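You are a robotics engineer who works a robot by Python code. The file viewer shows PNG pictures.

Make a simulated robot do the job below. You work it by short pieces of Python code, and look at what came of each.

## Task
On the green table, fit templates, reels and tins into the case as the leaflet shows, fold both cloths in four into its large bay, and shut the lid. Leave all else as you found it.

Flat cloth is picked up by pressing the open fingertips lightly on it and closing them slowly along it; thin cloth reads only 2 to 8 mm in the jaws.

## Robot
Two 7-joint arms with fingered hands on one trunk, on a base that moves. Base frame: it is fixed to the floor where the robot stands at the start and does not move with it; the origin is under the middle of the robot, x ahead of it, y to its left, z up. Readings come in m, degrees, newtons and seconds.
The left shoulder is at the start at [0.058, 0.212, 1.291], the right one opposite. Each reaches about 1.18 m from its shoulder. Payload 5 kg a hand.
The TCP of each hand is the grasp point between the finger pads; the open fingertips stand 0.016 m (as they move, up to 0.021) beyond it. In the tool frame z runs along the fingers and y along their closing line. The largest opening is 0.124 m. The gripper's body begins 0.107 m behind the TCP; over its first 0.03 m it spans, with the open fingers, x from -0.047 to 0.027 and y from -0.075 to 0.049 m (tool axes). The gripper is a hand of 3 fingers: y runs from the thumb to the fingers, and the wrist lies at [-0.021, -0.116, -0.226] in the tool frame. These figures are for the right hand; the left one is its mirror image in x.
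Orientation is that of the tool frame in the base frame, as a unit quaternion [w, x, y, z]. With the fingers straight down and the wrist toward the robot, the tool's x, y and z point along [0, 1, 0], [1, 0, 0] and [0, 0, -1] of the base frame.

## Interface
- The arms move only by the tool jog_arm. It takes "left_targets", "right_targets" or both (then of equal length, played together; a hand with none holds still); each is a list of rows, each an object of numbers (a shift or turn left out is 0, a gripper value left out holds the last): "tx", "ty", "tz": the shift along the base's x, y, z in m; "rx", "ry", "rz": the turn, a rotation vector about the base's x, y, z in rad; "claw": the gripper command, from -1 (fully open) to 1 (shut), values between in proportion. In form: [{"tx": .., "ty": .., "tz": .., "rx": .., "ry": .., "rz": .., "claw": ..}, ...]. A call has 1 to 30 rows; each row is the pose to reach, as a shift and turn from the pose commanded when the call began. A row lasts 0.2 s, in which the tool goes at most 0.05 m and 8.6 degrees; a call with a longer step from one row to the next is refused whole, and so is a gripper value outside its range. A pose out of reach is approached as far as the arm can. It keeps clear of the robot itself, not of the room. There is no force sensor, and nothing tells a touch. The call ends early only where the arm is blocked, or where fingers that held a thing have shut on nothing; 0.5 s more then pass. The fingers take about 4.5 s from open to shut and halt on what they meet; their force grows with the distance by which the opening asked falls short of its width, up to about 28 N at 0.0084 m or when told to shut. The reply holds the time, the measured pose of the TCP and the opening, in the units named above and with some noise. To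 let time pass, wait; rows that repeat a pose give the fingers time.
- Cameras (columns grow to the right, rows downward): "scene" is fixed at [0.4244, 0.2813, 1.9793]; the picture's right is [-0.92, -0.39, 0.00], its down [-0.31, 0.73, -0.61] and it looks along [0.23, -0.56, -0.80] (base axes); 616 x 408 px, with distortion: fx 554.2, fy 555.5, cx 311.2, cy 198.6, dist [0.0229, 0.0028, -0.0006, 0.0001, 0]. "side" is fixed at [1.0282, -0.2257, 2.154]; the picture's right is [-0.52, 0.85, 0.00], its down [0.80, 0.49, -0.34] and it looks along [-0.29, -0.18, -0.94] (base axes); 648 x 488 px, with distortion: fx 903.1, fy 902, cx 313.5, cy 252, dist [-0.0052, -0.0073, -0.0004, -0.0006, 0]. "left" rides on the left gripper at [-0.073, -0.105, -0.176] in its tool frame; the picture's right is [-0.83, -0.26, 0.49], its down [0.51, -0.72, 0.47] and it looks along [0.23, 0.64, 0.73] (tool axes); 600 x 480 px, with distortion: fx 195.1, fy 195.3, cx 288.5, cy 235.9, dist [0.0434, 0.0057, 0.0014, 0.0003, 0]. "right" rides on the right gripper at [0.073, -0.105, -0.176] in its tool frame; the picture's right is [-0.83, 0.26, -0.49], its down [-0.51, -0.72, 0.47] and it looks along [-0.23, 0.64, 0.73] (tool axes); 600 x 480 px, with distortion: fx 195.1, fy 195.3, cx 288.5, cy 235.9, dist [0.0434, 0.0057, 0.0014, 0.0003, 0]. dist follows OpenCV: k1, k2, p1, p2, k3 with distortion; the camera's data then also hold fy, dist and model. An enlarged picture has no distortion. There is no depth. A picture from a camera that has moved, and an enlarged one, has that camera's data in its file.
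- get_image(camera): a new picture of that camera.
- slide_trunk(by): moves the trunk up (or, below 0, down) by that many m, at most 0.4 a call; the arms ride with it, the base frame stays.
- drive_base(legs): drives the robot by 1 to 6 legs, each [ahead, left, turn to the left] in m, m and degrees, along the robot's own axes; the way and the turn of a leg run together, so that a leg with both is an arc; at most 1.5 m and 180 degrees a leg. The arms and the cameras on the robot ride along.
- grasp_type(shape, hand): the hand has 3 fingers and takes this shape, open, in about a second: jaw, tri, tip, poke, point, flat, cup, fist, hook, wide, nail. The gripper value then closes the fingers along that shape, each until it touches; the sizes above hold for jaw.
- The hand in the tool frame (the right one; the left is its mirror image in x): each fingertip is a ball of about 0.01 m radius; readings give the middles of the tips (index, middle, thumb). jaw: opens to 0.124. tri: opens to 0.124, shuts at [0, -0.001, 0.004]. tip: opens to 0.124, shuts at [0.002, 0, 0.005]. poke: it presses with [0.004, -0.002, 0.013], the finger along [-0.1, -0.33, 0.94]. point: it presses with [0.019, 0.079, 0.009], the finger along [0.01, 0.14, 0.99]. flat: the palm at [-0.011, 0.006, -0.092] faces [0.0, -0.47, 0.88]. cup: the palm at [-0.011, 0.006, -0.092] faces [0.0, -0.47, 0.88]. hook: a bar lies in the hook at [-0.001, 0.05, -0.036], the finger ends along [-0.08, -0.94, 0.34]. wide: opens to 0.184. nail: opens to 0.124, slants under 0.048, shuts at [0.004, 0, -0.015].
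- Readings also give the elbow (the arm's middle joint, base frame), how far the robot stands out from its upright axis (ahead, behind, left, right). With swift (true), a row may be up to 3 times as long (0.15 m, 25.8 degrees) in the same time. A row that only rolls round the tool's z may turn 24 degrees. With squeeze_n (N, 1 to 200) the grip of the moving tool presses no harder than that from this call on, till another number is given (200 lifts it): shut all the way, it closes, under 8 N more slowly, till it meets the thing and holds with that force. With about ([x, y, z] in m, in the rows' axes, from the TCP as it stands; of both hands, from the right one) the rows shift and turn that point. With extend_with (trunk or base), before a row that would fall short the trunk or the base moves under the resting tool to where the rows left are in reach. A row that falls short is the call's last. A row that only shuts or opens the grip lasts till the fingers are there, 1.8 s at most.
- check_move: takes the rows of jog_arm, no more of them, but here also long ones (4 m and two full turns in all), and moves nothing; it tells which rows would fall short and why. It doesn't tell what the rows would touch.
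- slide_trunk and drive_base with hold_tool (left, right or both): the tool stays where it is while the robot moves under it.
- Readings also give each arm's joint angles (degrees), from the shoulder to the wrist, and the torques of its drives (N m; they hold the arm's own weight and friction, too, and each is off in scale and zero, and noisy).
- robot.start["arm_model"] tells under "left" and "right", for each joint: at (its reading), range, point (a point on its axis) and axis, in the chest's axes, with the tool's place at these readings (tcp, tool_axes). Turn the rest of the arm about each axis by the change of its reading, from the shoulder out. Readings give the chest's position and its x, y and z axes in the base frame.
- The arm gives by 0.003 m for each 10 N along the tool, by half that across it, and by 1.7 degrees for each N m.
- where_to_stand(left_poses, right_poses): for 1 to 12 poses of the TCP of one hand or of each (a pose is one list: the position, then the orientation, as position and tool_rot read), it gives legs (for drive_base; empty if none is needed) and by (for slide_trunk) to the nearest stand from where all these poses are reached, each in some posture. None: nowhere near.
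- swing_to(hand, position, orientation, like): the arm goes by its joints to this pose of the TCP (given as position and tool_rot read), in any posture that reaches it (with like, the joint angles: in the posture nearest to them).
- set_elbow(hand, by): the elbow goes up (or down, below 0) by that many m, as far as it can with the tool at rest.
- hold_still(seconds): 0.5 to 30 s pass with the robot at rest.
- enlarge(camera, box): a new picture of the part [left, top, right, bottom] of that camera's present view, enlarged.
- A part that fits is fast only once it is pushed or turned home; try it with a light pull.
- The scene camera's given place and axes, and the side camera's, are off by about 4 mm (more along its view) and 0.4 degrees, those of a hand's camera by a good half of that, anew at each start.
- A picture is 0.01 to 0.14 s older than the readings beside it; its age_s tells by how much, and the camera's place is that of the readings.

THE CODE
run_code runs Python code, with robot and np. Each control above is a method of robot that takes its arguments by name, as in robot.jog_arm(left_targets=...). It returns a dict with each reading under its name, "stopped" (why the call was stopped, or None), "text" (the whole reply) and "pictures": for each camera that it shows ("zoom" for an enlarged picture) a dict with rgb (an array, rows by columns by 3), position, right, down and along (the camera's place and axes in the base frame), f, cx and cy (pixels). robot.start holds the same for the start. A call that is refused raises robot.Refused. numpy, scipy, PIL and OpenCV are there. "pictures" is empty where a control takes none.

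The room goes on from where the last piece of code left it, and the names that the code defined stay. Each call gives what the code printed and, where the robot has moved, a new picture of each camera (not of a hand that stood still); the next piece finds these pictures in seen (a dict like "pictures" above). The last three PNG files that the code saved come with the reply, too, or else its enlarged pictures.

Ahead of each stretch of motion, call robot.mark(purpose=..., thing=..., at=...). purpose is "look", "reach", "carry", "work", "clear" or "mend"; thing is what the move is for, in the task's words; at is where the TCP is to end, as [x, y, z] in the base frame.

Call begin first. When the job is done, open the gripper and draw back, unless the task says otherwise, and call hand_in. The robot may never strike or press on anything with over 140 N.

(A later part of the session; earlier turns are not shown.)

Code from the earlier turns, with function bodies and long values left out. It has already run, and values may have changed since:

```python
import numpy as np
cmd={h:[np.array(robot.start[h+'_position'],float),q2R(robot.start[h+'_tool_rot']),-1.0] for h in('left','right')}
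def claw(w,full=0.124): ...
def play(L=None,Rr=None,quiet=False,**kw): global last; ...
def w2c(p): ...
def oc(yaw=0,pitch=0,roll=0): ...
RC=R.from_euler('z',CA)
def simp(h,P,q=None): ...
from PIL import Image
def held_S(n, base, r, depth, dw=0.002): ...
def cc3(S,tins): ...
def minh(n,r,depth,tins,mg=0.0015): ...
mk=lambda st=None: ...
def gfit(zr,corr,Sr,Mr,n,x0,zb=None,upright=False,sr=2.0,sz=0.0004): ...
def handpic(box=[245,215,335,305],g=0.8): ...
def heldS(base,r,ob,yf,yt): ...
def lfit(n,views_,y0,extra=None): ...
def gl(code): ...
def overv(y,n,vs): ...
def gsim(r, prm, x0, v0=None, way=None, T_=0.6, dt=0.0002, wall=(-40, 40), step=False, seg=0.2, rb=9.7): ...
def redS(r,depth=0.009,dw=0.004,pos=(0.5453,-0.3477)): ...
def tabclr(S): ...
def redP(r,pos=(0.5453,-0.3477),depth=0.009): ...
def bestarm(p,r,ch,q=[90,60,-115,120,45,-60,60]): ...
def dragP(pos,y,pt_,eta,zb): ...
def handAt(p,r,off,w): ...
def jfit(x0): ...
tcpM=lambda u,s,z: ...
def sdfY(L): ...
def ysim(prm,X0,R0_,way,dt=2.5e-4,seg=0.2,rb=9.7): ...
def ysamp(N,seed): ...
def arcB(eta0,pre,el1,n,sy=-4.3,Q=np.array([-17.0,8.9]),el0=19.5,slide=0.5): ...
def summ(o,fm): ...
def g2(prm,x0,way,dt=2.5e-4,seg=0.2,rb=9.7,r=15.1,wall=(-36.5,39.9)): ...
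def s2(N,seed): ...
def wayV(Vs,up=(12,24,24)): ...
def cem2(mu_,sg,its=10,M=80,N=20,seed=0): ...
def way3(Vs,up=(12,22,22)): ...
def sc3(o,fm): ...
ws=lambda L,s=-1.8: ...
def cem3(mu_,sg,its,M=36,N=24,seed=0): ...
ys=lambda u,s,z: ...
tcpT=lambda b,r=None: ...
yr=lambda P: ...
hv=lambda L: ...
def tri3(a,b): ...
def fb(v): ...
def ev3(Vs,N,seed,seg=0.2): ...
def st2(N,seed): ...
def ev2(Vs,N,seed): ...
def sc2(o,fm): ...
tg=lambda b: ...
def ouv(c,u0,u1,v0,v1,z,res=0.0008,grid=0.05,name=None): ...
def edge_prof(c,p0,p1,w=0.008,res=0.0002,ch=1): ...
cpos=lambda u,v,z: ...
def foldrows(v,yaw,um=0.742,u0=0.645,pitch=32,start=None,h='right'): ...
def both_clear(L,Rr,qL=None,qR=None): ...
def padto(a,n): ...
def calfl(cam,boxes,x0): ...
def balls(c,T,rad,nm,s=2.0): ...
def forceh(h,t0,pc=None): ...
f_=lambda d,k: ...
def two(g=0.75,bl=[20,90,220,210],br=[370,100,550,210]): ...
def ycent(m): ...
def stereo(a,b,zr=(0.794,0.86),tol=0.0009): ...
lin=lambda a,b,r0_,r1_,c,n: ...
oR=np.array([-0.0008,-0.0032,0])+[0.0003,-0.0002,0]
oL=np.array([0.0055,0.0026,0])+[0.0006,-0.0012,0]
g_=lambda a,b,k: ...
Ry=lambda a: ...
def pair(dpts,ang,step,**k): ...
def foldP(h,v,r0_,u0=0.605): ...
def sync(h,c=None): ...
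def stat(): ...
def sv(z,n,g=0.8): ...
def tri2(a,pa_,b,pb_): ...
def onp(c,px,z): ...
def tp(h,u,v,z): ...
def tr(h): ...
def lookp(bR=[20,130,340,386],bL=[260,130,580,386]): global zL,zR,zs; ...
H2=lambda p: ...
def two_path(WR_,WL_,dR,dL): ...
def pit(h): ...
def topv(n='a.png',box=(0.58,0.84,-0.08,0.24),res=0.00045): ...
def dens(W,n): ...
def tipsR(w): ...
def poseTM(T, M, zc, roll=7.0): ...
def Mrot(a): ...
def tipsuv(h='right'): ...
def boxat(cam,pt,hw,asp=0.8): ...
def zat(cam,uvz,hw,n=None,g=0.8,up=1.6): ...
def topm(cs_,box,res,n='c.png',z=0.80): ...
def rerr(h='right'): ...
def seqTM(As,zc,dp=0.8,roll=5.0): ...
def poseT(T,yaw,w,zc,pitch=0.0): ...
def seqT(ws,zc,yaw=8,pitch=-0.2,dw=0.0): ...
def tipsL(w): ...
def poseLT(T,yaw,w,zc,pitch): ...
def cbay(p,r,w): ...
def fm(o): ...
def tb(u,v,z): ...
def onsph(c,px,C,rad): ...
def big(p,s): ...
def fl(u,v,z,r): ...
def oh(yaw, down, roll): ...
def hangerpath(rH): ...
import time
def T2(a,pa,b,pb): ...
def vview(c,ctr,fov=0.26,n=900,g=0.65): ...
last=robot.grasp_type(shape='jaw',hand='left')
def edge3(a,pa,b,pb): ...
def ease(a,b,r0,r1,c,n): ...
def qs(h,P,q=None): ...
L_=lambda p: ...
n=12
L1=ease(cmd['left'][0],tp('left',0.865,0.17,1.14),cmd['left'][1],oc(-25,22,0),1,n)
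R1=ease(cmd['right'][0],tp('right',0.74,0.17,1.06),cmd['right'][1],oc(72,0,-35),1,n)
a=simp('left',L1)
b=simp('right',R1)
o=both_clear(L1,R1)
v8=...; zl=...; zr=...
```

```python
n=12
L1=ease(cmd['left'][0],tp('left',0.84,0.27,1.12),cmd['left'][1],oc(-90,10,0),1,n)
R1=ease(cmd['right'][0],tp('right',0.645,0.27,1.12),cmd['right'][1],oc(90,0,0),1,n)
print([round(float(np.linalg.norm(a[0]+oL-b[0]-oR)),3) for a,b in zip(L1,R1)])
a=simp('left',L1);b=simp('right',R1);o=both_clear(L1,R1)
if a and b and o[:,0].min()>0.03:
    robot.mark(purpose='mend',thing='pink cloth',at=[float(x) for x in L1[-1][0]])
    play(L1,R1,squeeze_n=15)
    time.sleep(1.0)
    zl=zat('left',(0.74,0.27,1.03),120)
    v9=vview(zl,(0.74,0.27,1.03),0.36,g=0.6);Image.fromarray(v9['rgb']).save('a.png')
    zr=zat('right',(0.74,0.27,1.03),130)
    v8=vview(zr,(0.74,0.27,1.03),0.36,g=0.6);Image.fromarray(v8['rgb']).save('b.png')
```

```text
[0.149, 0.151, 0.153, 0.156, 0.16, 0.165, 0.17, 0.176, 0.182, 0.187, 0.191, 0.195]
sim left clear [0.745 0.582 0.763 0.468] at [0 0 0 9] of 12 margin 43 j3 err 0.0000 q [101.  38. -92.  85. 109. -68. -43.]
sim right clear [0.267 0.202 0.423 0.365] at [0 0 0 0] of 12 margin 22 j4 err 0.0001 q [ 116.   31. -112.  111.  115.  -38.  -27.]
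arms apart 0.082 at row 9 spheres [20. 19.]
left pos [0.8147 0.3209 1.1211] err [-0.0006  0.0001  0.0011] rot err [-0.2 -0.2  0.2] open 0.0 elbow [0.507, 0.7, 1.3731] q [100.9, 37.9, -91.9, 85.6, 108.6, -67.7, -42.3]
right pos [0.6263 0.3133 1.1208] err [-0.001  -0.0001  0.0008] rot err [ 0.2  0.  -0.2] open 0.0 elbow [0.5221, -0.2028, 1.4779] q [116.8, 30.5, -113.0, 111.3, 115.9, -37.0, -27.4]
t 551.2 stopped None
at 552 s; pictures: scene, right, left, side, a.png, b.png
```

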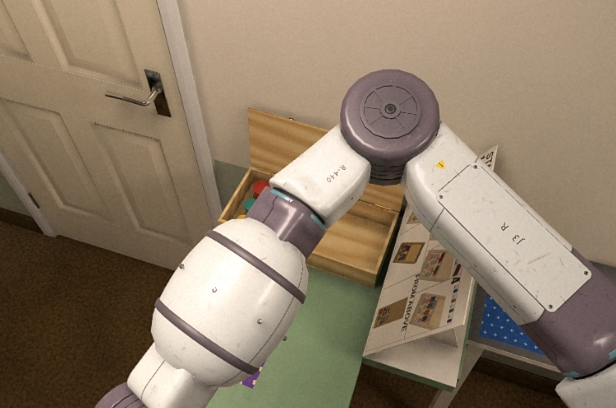

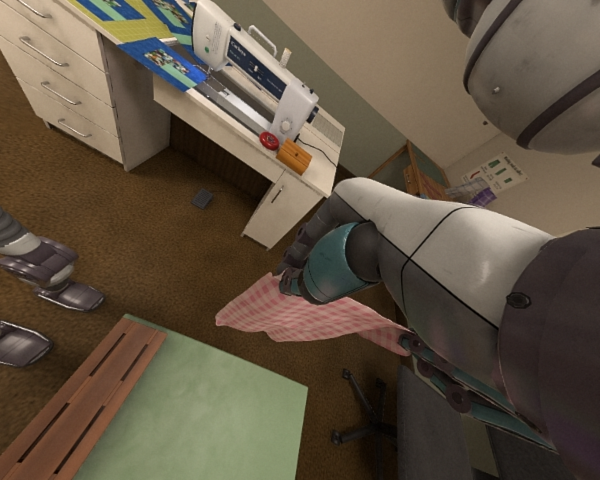

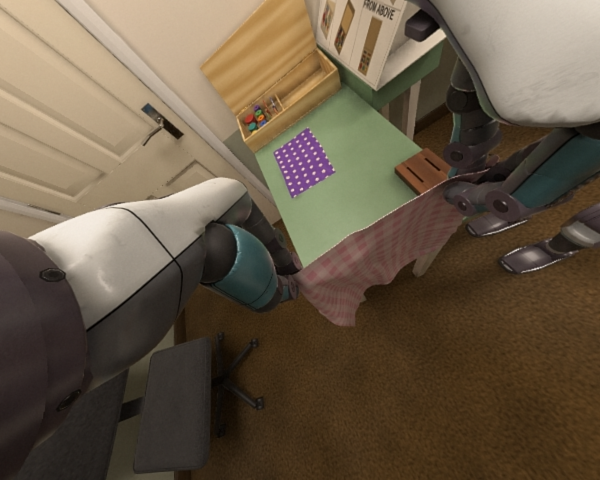

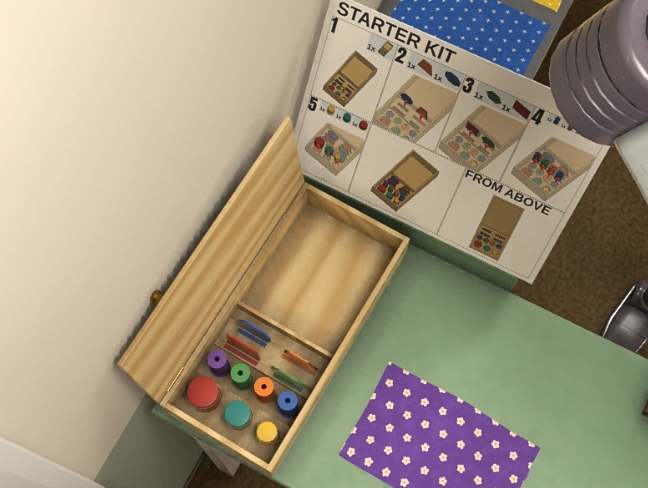

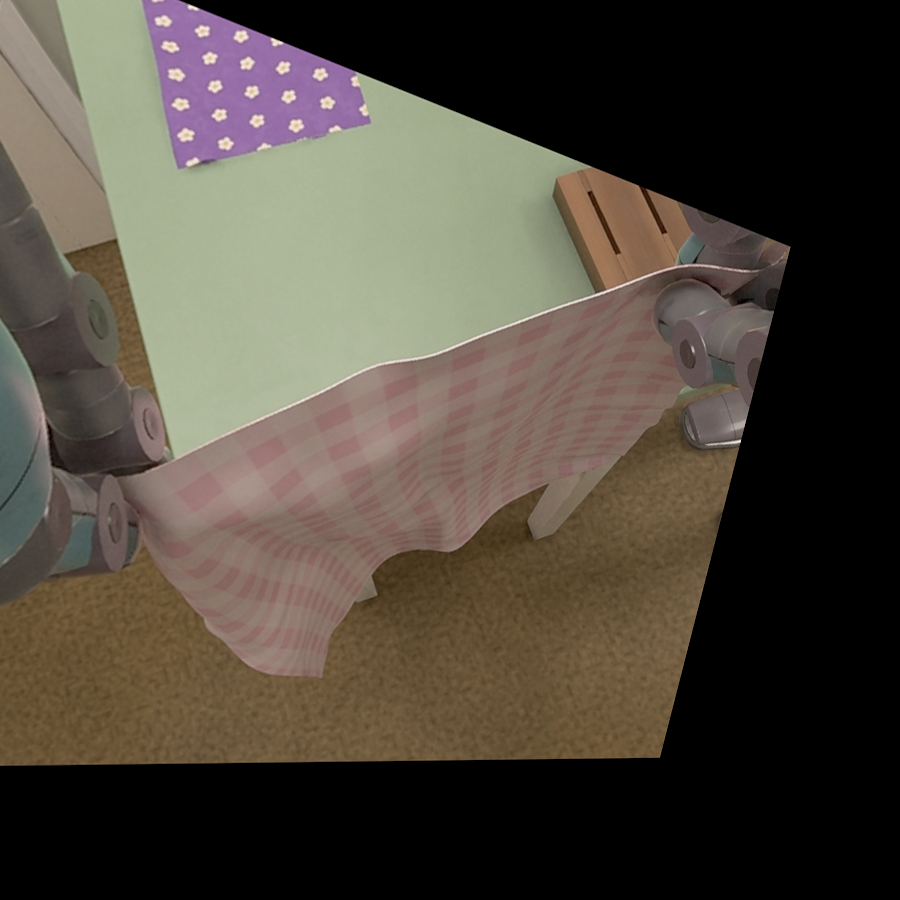

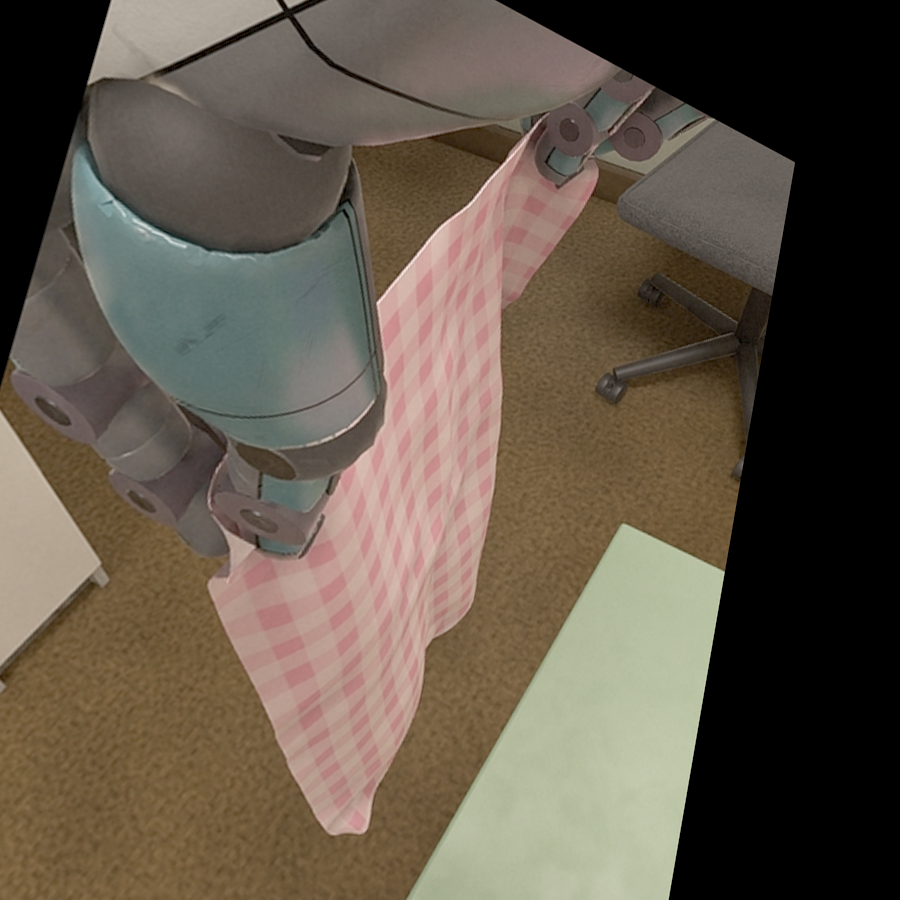

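```python
def both(W,n,uL=0.826,uR=0.627,cL=1,cR=1):
    # W rows: v,z,pitchR,pitchL
    L=[];Rr=[]
    for v,z,pr_,pl_ in dens(W,n):
        L.append([tp('left',uL,v,z),oc(-90,pl_,0),cL]);Rr.append([tp('right',uR,v,z),oc(90,pr_,0),cR])
    return L,Rr
W=[(0.27,1.12,0,10),(0.272,1.05,0,10),(0.262,0.985,0,9),(0.215,0.935,0,8),(0.145,0.908,0,6),(0.07,0.90,0,4),(0.0,0.90,0,2)]
L,Rr=both(W,20)
for i in range(4):
    f=1-(i+1)/5;L[i][0]=L[i][0]+RC.apply([0.014*f,0,0]);Rr[i][0]=Rr[i][0]+RC.apply([0.018*f,0,0])
a=simp('left',L);b=simp('right',Rr);o=both_clear(L,Rr)
if a and b and o[:,0].min()>0.03:
    robot.mark(purpose='work',thing='pink cloth',at=[float(x) for x in Rr[-1][0]])
    play(L,Rr,squeeze_n=15)
    time.sleep(0.8)
    zl=zat('left',(0.74,0.12,0.81),150,'a.png')
    zr=zat('right',(0.72,0.12,0.81),130,'b.png')
```

```text
sim left clear [0.58  0.38  0.547 0.221] at [19 19 19 19] of 20 margin 35 j2 err 0.0001 q [ 84.  12. -95.  66. 102. -48. -41.]
sim right clear [0.158 0.115 0.282 0.229] at [19 19 19 19] of 20 margin 26 j3 err 0.0001 q [  97.   56. -117.  107.  116.  -39.  -64.]
arms apart 0.085 at row 0 spheres [20. 19.]
left pos [0.8177 0.0506 0.9009] err [-0.0006  0.0001  0.0009] rot err [-0.1  0.   0.1] open 0.0 elbow [0.566, 0.4971, 1.237] q [84.7, 11.7, -94.6, 66.3, 101.6, -48.0, -40.8]
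right pos [0.6262 0.0425 0.9009] err [-0.0001 -0.0003  0.0009] rot err [-0.3  0.1 -0.2] open 0.0 elbow [0.4038, -0.366, 1.342] q [98.7, 55.7, -118.9, 107.6, 116.9, -37.7, -63.9]
t 557.0 stopped None
at 557 s; pictures: scene, right, left, side, a.png, b.png
```

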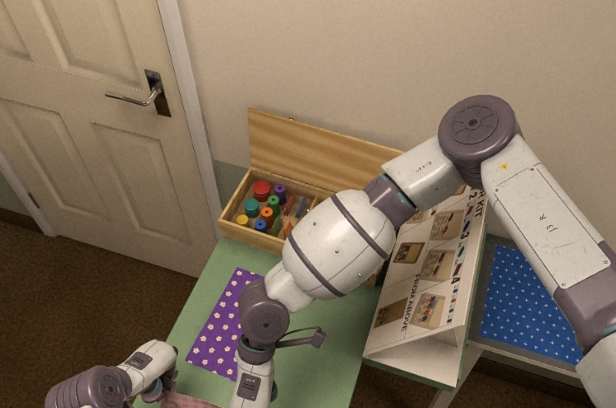

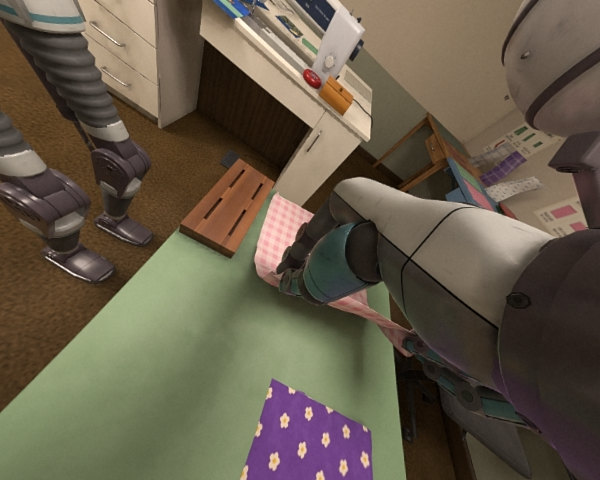

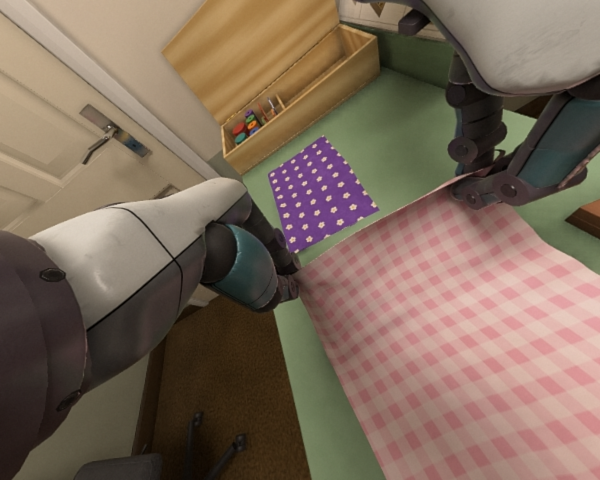

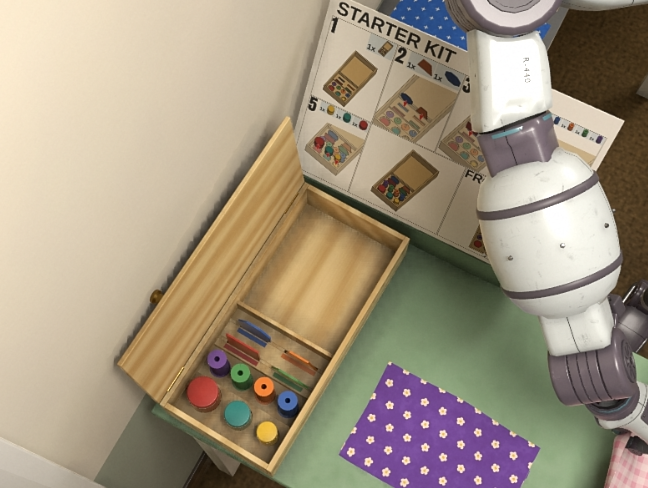

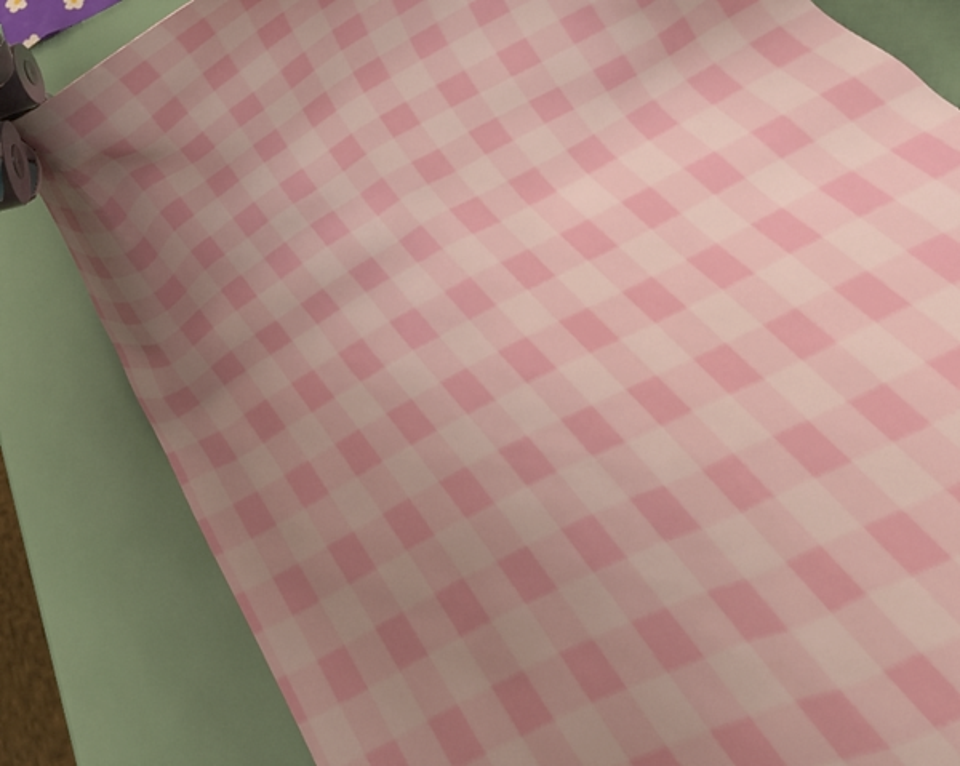

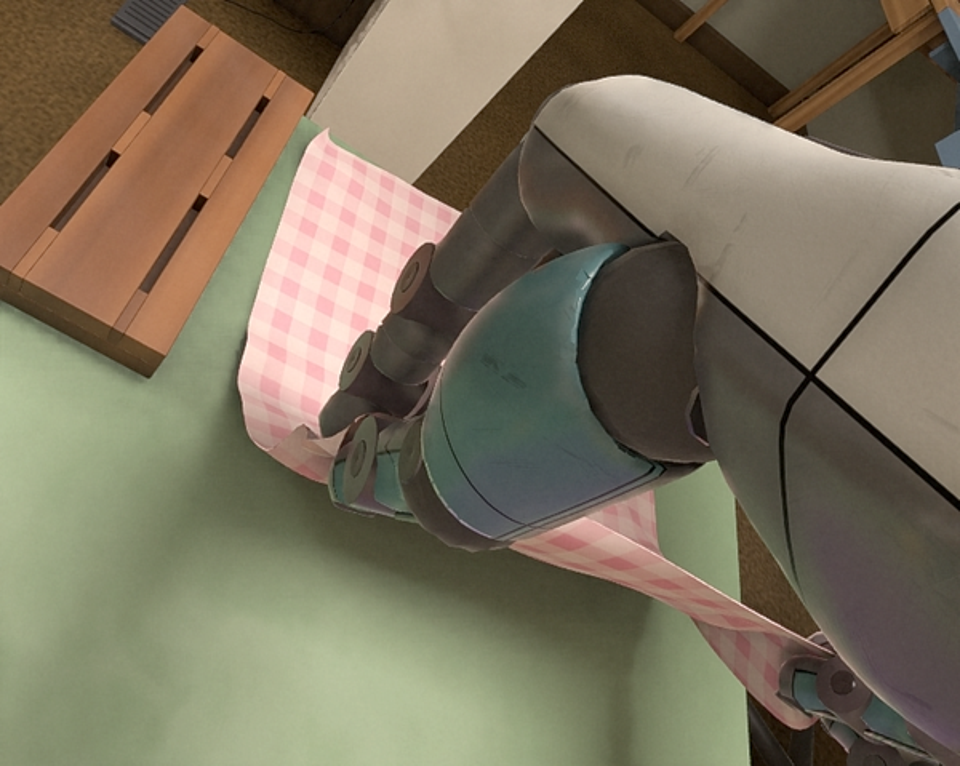

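```python
k=1/1.6;ZT=0.799
for px in ((327,128),(305,150),(285,215),(262,280),(247,335),(415,183),(460,212),(655,492),(660,550)): print('R',px,onp(zr,np.array(px)*k,ZT).round(4))
for px in ((315,766),(275,670),(235,585)): print('L',px,onp(zl,np.array(px)*k,ZT).round(4))
z1=zat('right',(0.615,0.0,0.90),28,'a.png',g=0.7)
z2=zat('right',(0.84,0.0,0.89),35,'b.png',g=0.7)
z3=zat('left',(0.83,0.0,0.89),35,'c.png',g=0.6)
```

```text
R (327, 128) [0.5825 0.2244 0.799 ]
R (305, 150) [0.5773 0.1989 0.799 ]
R (285, 215) [0.5837 0.1501 0.799 ]
R (262, 280) [0.588  0.1071 0.799 ]
R (247, 335) [0.5929 0.0763 0.799 ]
R (415, 183) [0.6433 0.2265 0.799 ]
R (460, 212) [0.6763 0.227  0.799 ]
R (655, 492) [0.8369 0.1184 0.799 ]
R (660, 550) [0.8413 0.0862 0.799 ]
L (315, 766) [0.8346 0.1704 0.799 ]
L (275, 670) [0.8355 0.1505 0.799 ]
L (235, 585) [0.8378 0.1302 0.799 ]
at 557 s; pictures: a.png, b.png, c.png
```

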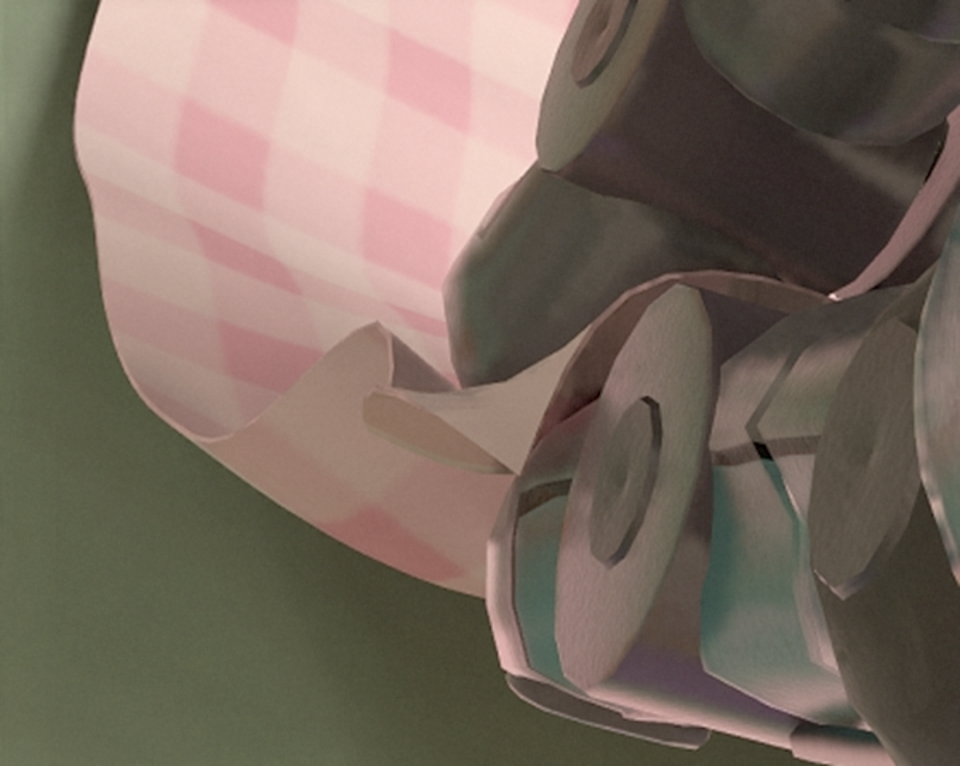

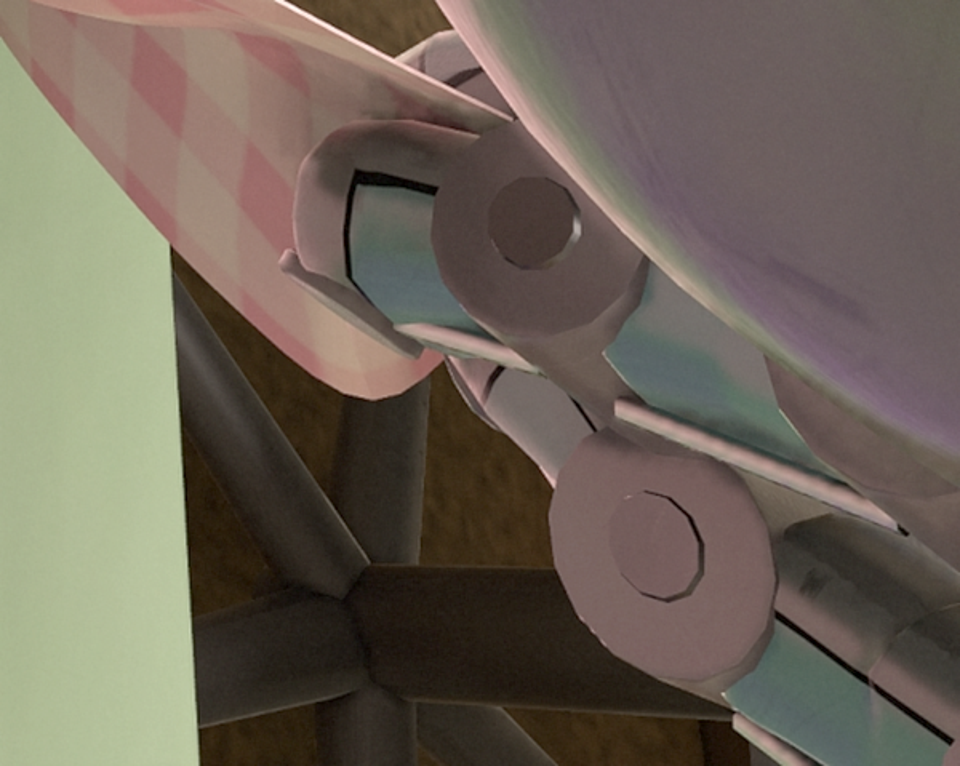

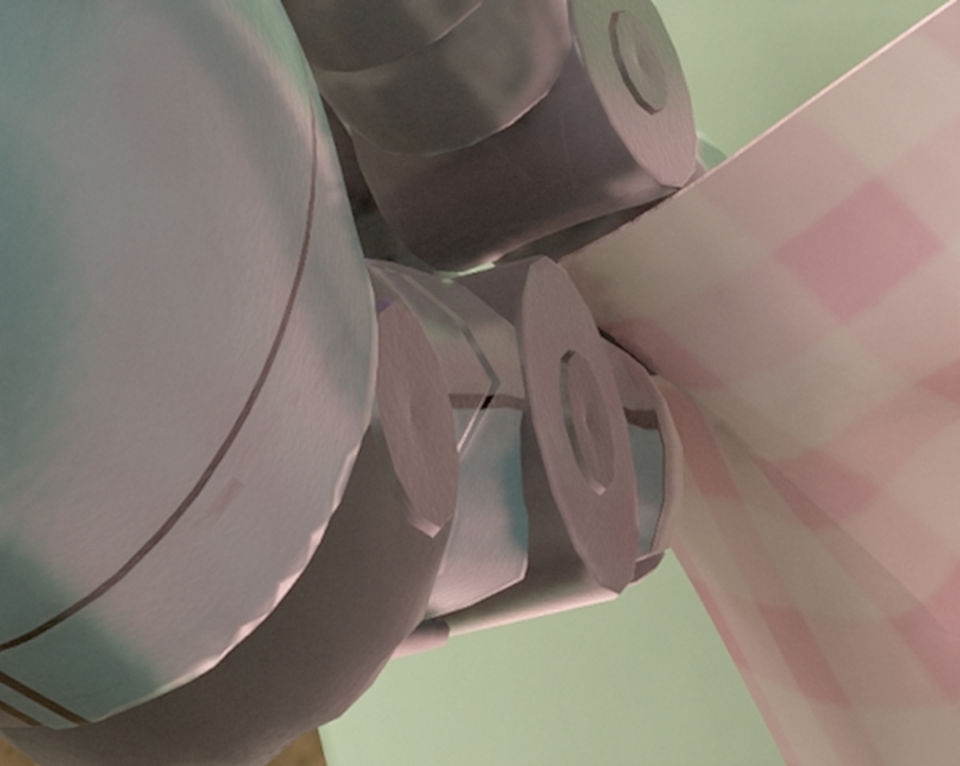

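```python
W=[(0.0,0.90,0,2,0),(-0.012,0.902,0,0,0),(0.012,0.909,3,-3,0.1),(0.055,0.910,9,-8,0.35),(0.10,0.895,16,-14,0.6),(0.135,0.868,23,-20,0.85),(0.152,0.848,26,-23,1)]
L=[];Rr=[]
for v,z,pr_,pl_,f in dens(W,16):
    L.append([tp('left',0.826-0.017*f,v+0.012*f,z),oc(-90,pl_,0),1]);Rr.append([tp('right',0.627-0.017*f,v,z),oc(90,pr_,0),1])
a=simp('left',L);b=simp('right',Rr);o=both_clear(L,Rr)
if a and b and o[:,0].min()>0.03:
    robot.mark(purpose='work',thing='pink cloth',at=[float(x) for x in Rr[-1][0]])
    play(L,Rr,squeeze_n=15)
    time.sleep(0.6)
    zl=zat('left',(0.74,0.15,0.81),150,'a.png')
    zr=zat('right',(0.63,0.14,0.81),100,'b.png')
```

```text
sim left clear [0.571 0.377 0.538 0.177] at [ 2  1  2 15] of 16 margin 34 j2 err 0.0001 q [ 64.  32. -74.  74. 123. -46. -78.]
sim right clear [0.154 0.117 0.285 0.207] at [ 2  2  2 15] of 16 margin 26 j3 err 0.0001 q [  97.   28. -121.  107.   79.  -49.  -11.]
arms apart 0.093 at row 0 spheres [20. 19.]
left pos [0.7903 0.2131 0.8497] err [-0.0007  0.      0.0017] rot err [ 0.3 -0.2  0.1] open 0.0 elbow [0.454, 0.6619, 1.1261] q [63.8, 32.4, -74.3, 74.1, 122.1, -45.6, -77.8]
right pos [0.5998 0.1929 0.8488] err [ 0.     -0.0005  0.0008] rot err [-0.1 -0.  -0.2] open 0.0 elbow [0.5501, -0.173, 1.3459] q [99.8, 26.2, -124.3, 107.1, 80.9, -46.6, -10.6]
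t 560.8 stopped None
at 561 s; pictures: scene, right, left, side, a.png, b.png
```

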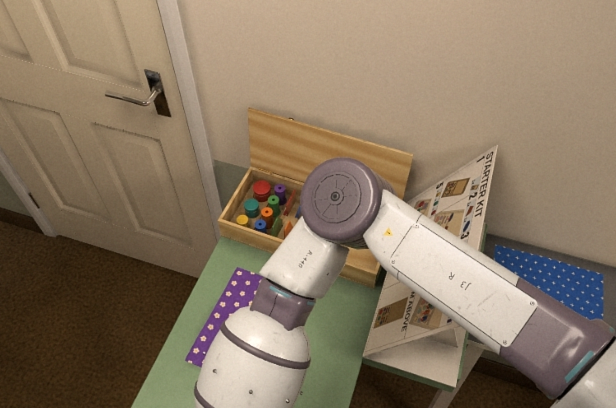

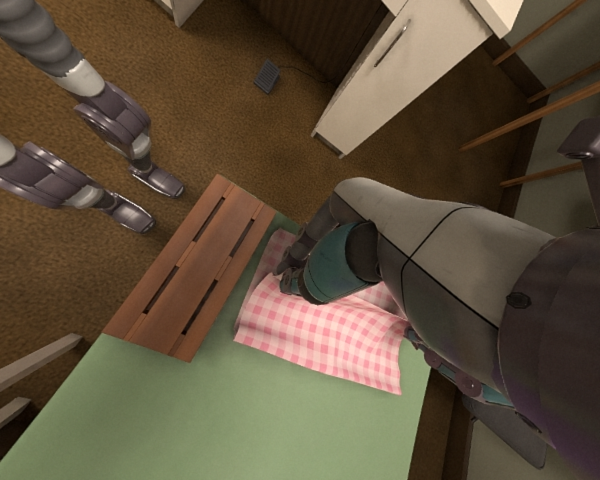

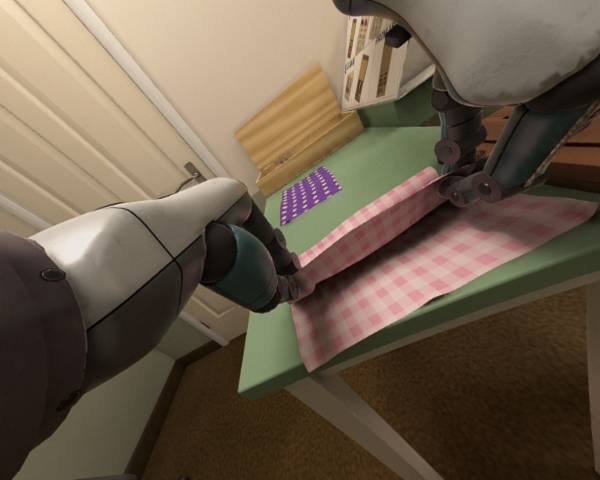

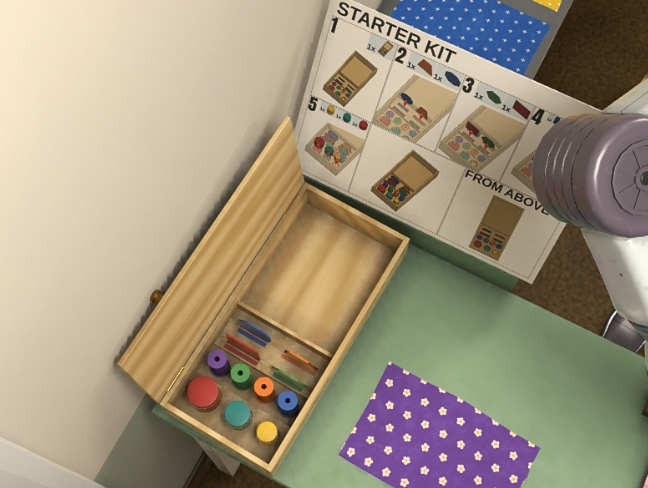

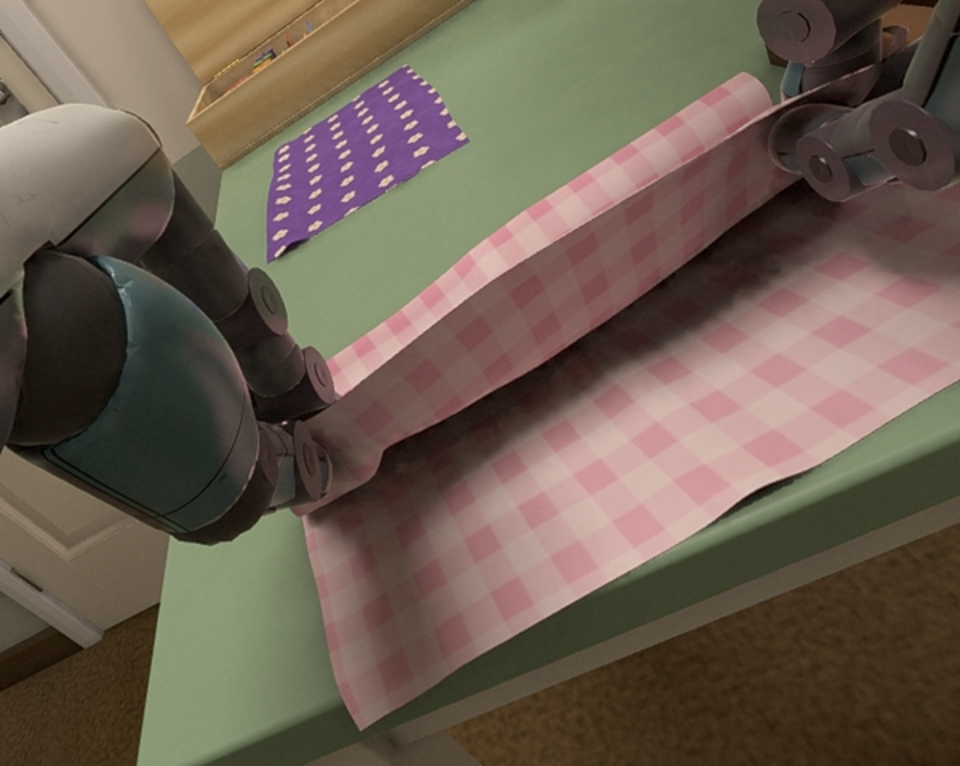

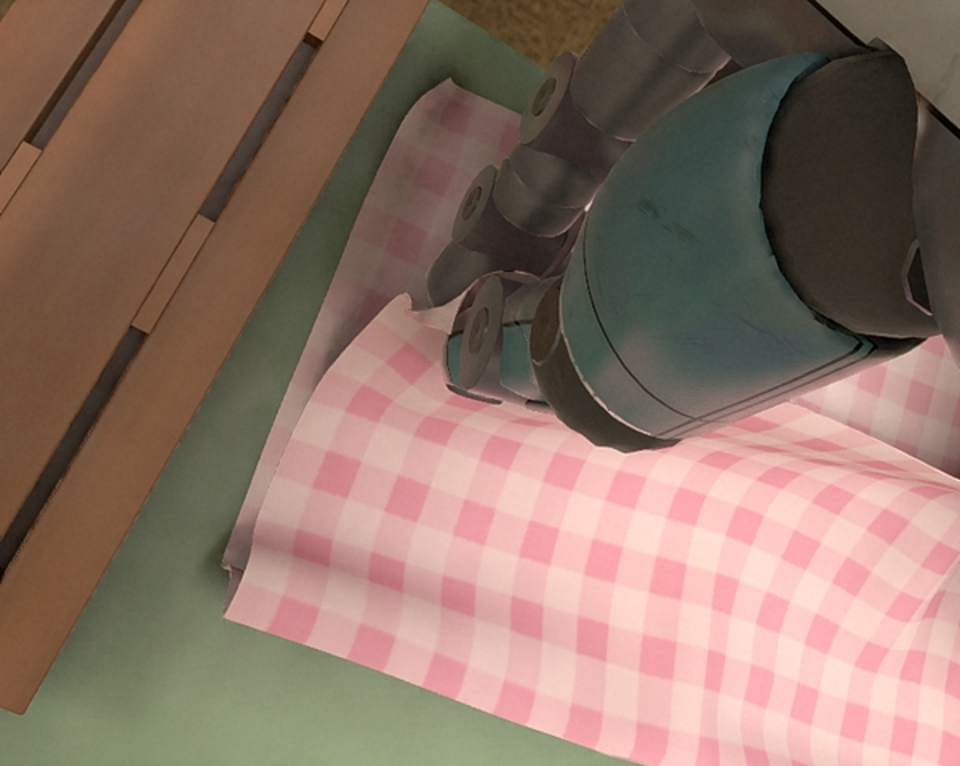

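```python
print('C',onp(zr,np.array((450,78))*k,0.803).round(4),onp(zr,np.array((520,113))*k,ZT).round(4),'side',onp(zr,np.array((400,125))*k,ZT).round(4),onp(zr,np.array((310,340))*k,ZT).round(4),'crease near',onp(zr,np.array((224,617))*k,0.803).round(4),onp(zr,np.array((630,760))*k,0.803).round(4))
print('D',onp(zl,np.array((360,729))*k,0.797).round(4),onp(zl,np.array((620,578))*k,ZT).round(4),onp(zl,np.array((900,412))*k,ZT).round(4),'side',onp(zl,np.array((335,670))*k,ZT).round(4),onp(zl,np.array((305,530))*k,ZT).round(4))
z2=zat('right',(0.83,0.10,0.81),45,'a.png')
z1=zat('right',(0.60,0.07,0.81),40,'b.png')
z3=zat('left',(0.82,0.15,0.83),45,'c.png',g=0.65)
```

```text
C [0.5816 0.2061 0.803 ] [0.6049 0.2093 0.799 ] side [0.5764 0.1885 0.799 ] [0.5832 0.1277 0.799 ] crease near [0.5965 0.062  0.803 ] [0.715  0.0694 0.803 ]
D [0.8246 0.2339 0.797 ] [0.7422 0.2247 0.799 ] [0.664  0.2141 0.799 ] side [0.8296 0.2164 0.799 ] [0.8364 0.16   0.799 ]
at 561 s; pictures: a.png, b.png, c.png
```

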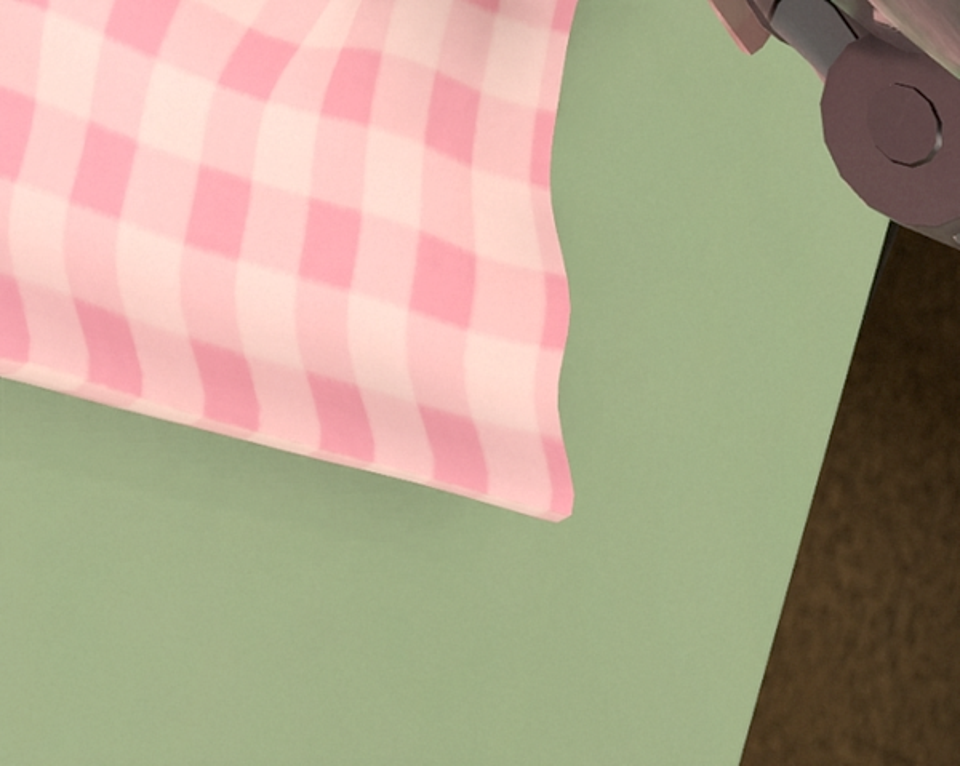

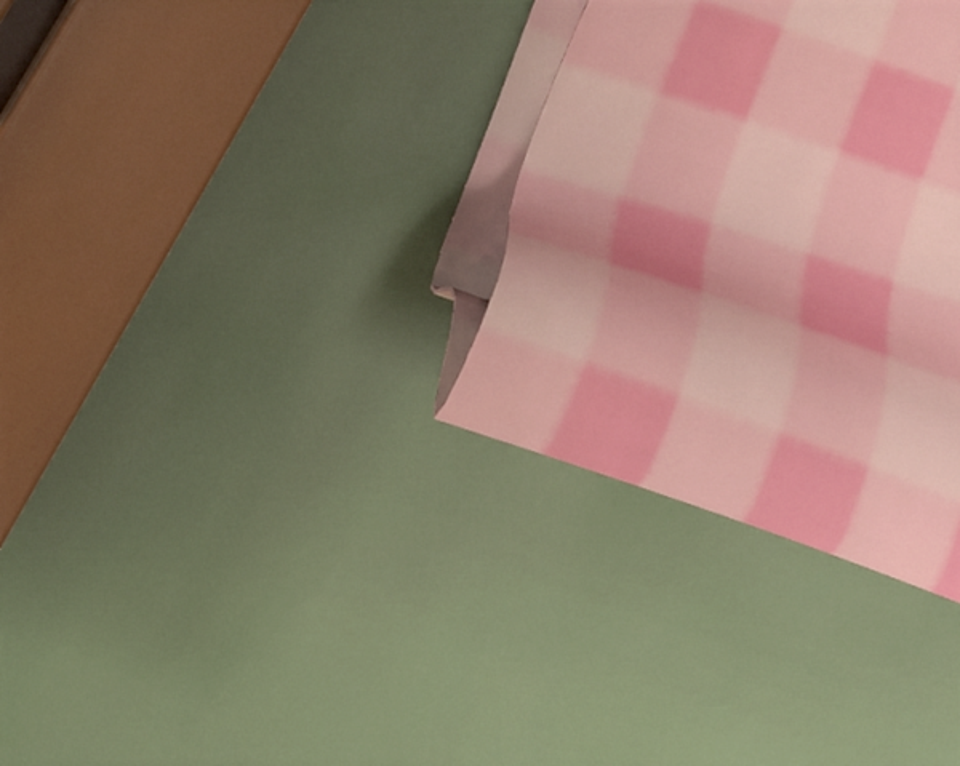

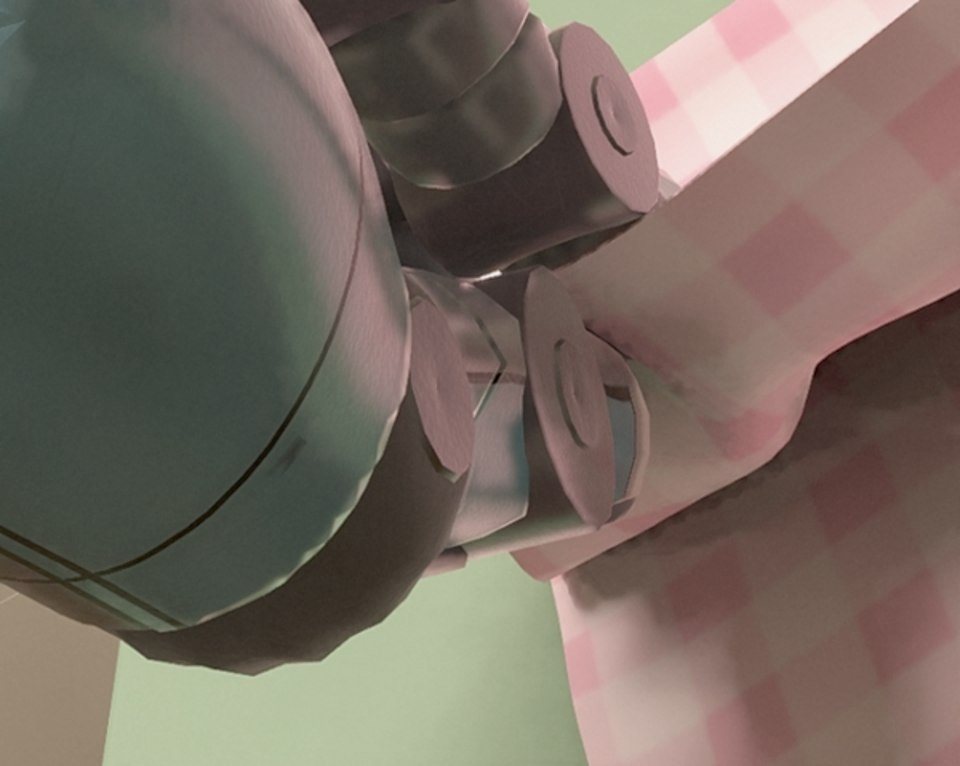

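```python
pR=np.array([0.610,0.168,0.830]);pL=np.array([0.806,0.193,0.830])
rR=oc(90,26,0);rL=oc(-90,-23,0)
Rr=ease(cmd['right'][0],tp('right',*pR),cmd['right'][1],rR,1,4);L=ease(cmd['left'][0],tp('left',*pL),cmd['left'][1],rL,1,4)
REL=[(1,0.5),(2,1),(4,2.5),(7,4),(10,6),(14,9),(18,14),(21,24),(22,40),(20,62)]
R2=[[tp('right',*(pR+[0,a/1000,b/1000])),rR,claw(0.05)] for a,b in REL];L2=[[tp('left',*(pL+[0,a/1000,b/1000])),rL,claw(0.05)] for a,b in REL]
a=simp('left',L+L2);b=simp('right',Rr+R2);o=both_clear(L+L2,Rr+R2)
if a and b:
    robot.mark(purpose='work',thing='pink cloth',at=[float(x) for x in Rr[-1][0]])
    play(L,Rr,squeeze_n=15,quiet=True)
    robot.mark(purpose='clear',thing='pink cloth',at=[float(x) for x in R2[-1][0]])
    play(L2,R2)
    time.sleep(0.5)
    zl=zat('left',(0.74,0.15,0.81),130,'a.png')
    zr=zat('right',(0.68,0.14,0.81),130,'b.png')
```

```text
sim left clear [0.798 0.484 0.755 0.179] at [0 0 0 0] of 14 margin 40 j5 err 0.0001 q [ 65.  38. -73.  79. 123. -48. -76.]
sim right clear [0.344 0.136 0.392 0.189] at [0 4 4 3] of 14 margin 23 j3 err 0.0001 q [ 100.   25. -118.  108.   82.  -52.   -9.]
arms apart 0.100 at row 0 spheres [20. 19.]
left pos [0.7847 0.2616 0.8929] err [-0.0002 -0.0002  0.0009] rot err [ 0.3 -0.2 -0. ] open 0.0497 elbow [0.4401, 0.706, 1.153] q [65.7, 38.6, -73.8, 79.5, 123.7, -47.6, -76.3]
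right pos [0.5974 0.2286 0.8932] err [-0.0001 -0.0007  0.0012] rot err [-0.  -0.  -0.2] open 0.0476 elbow [0.559, -0.1521, 1.3712] q [102.9, 23.6, -121.9, 108.5, 84.0, -49.2, -8.2]
t 565.8 stopped None
at 566 s; pictures: scene, right, left, side, a.png, b.png
```

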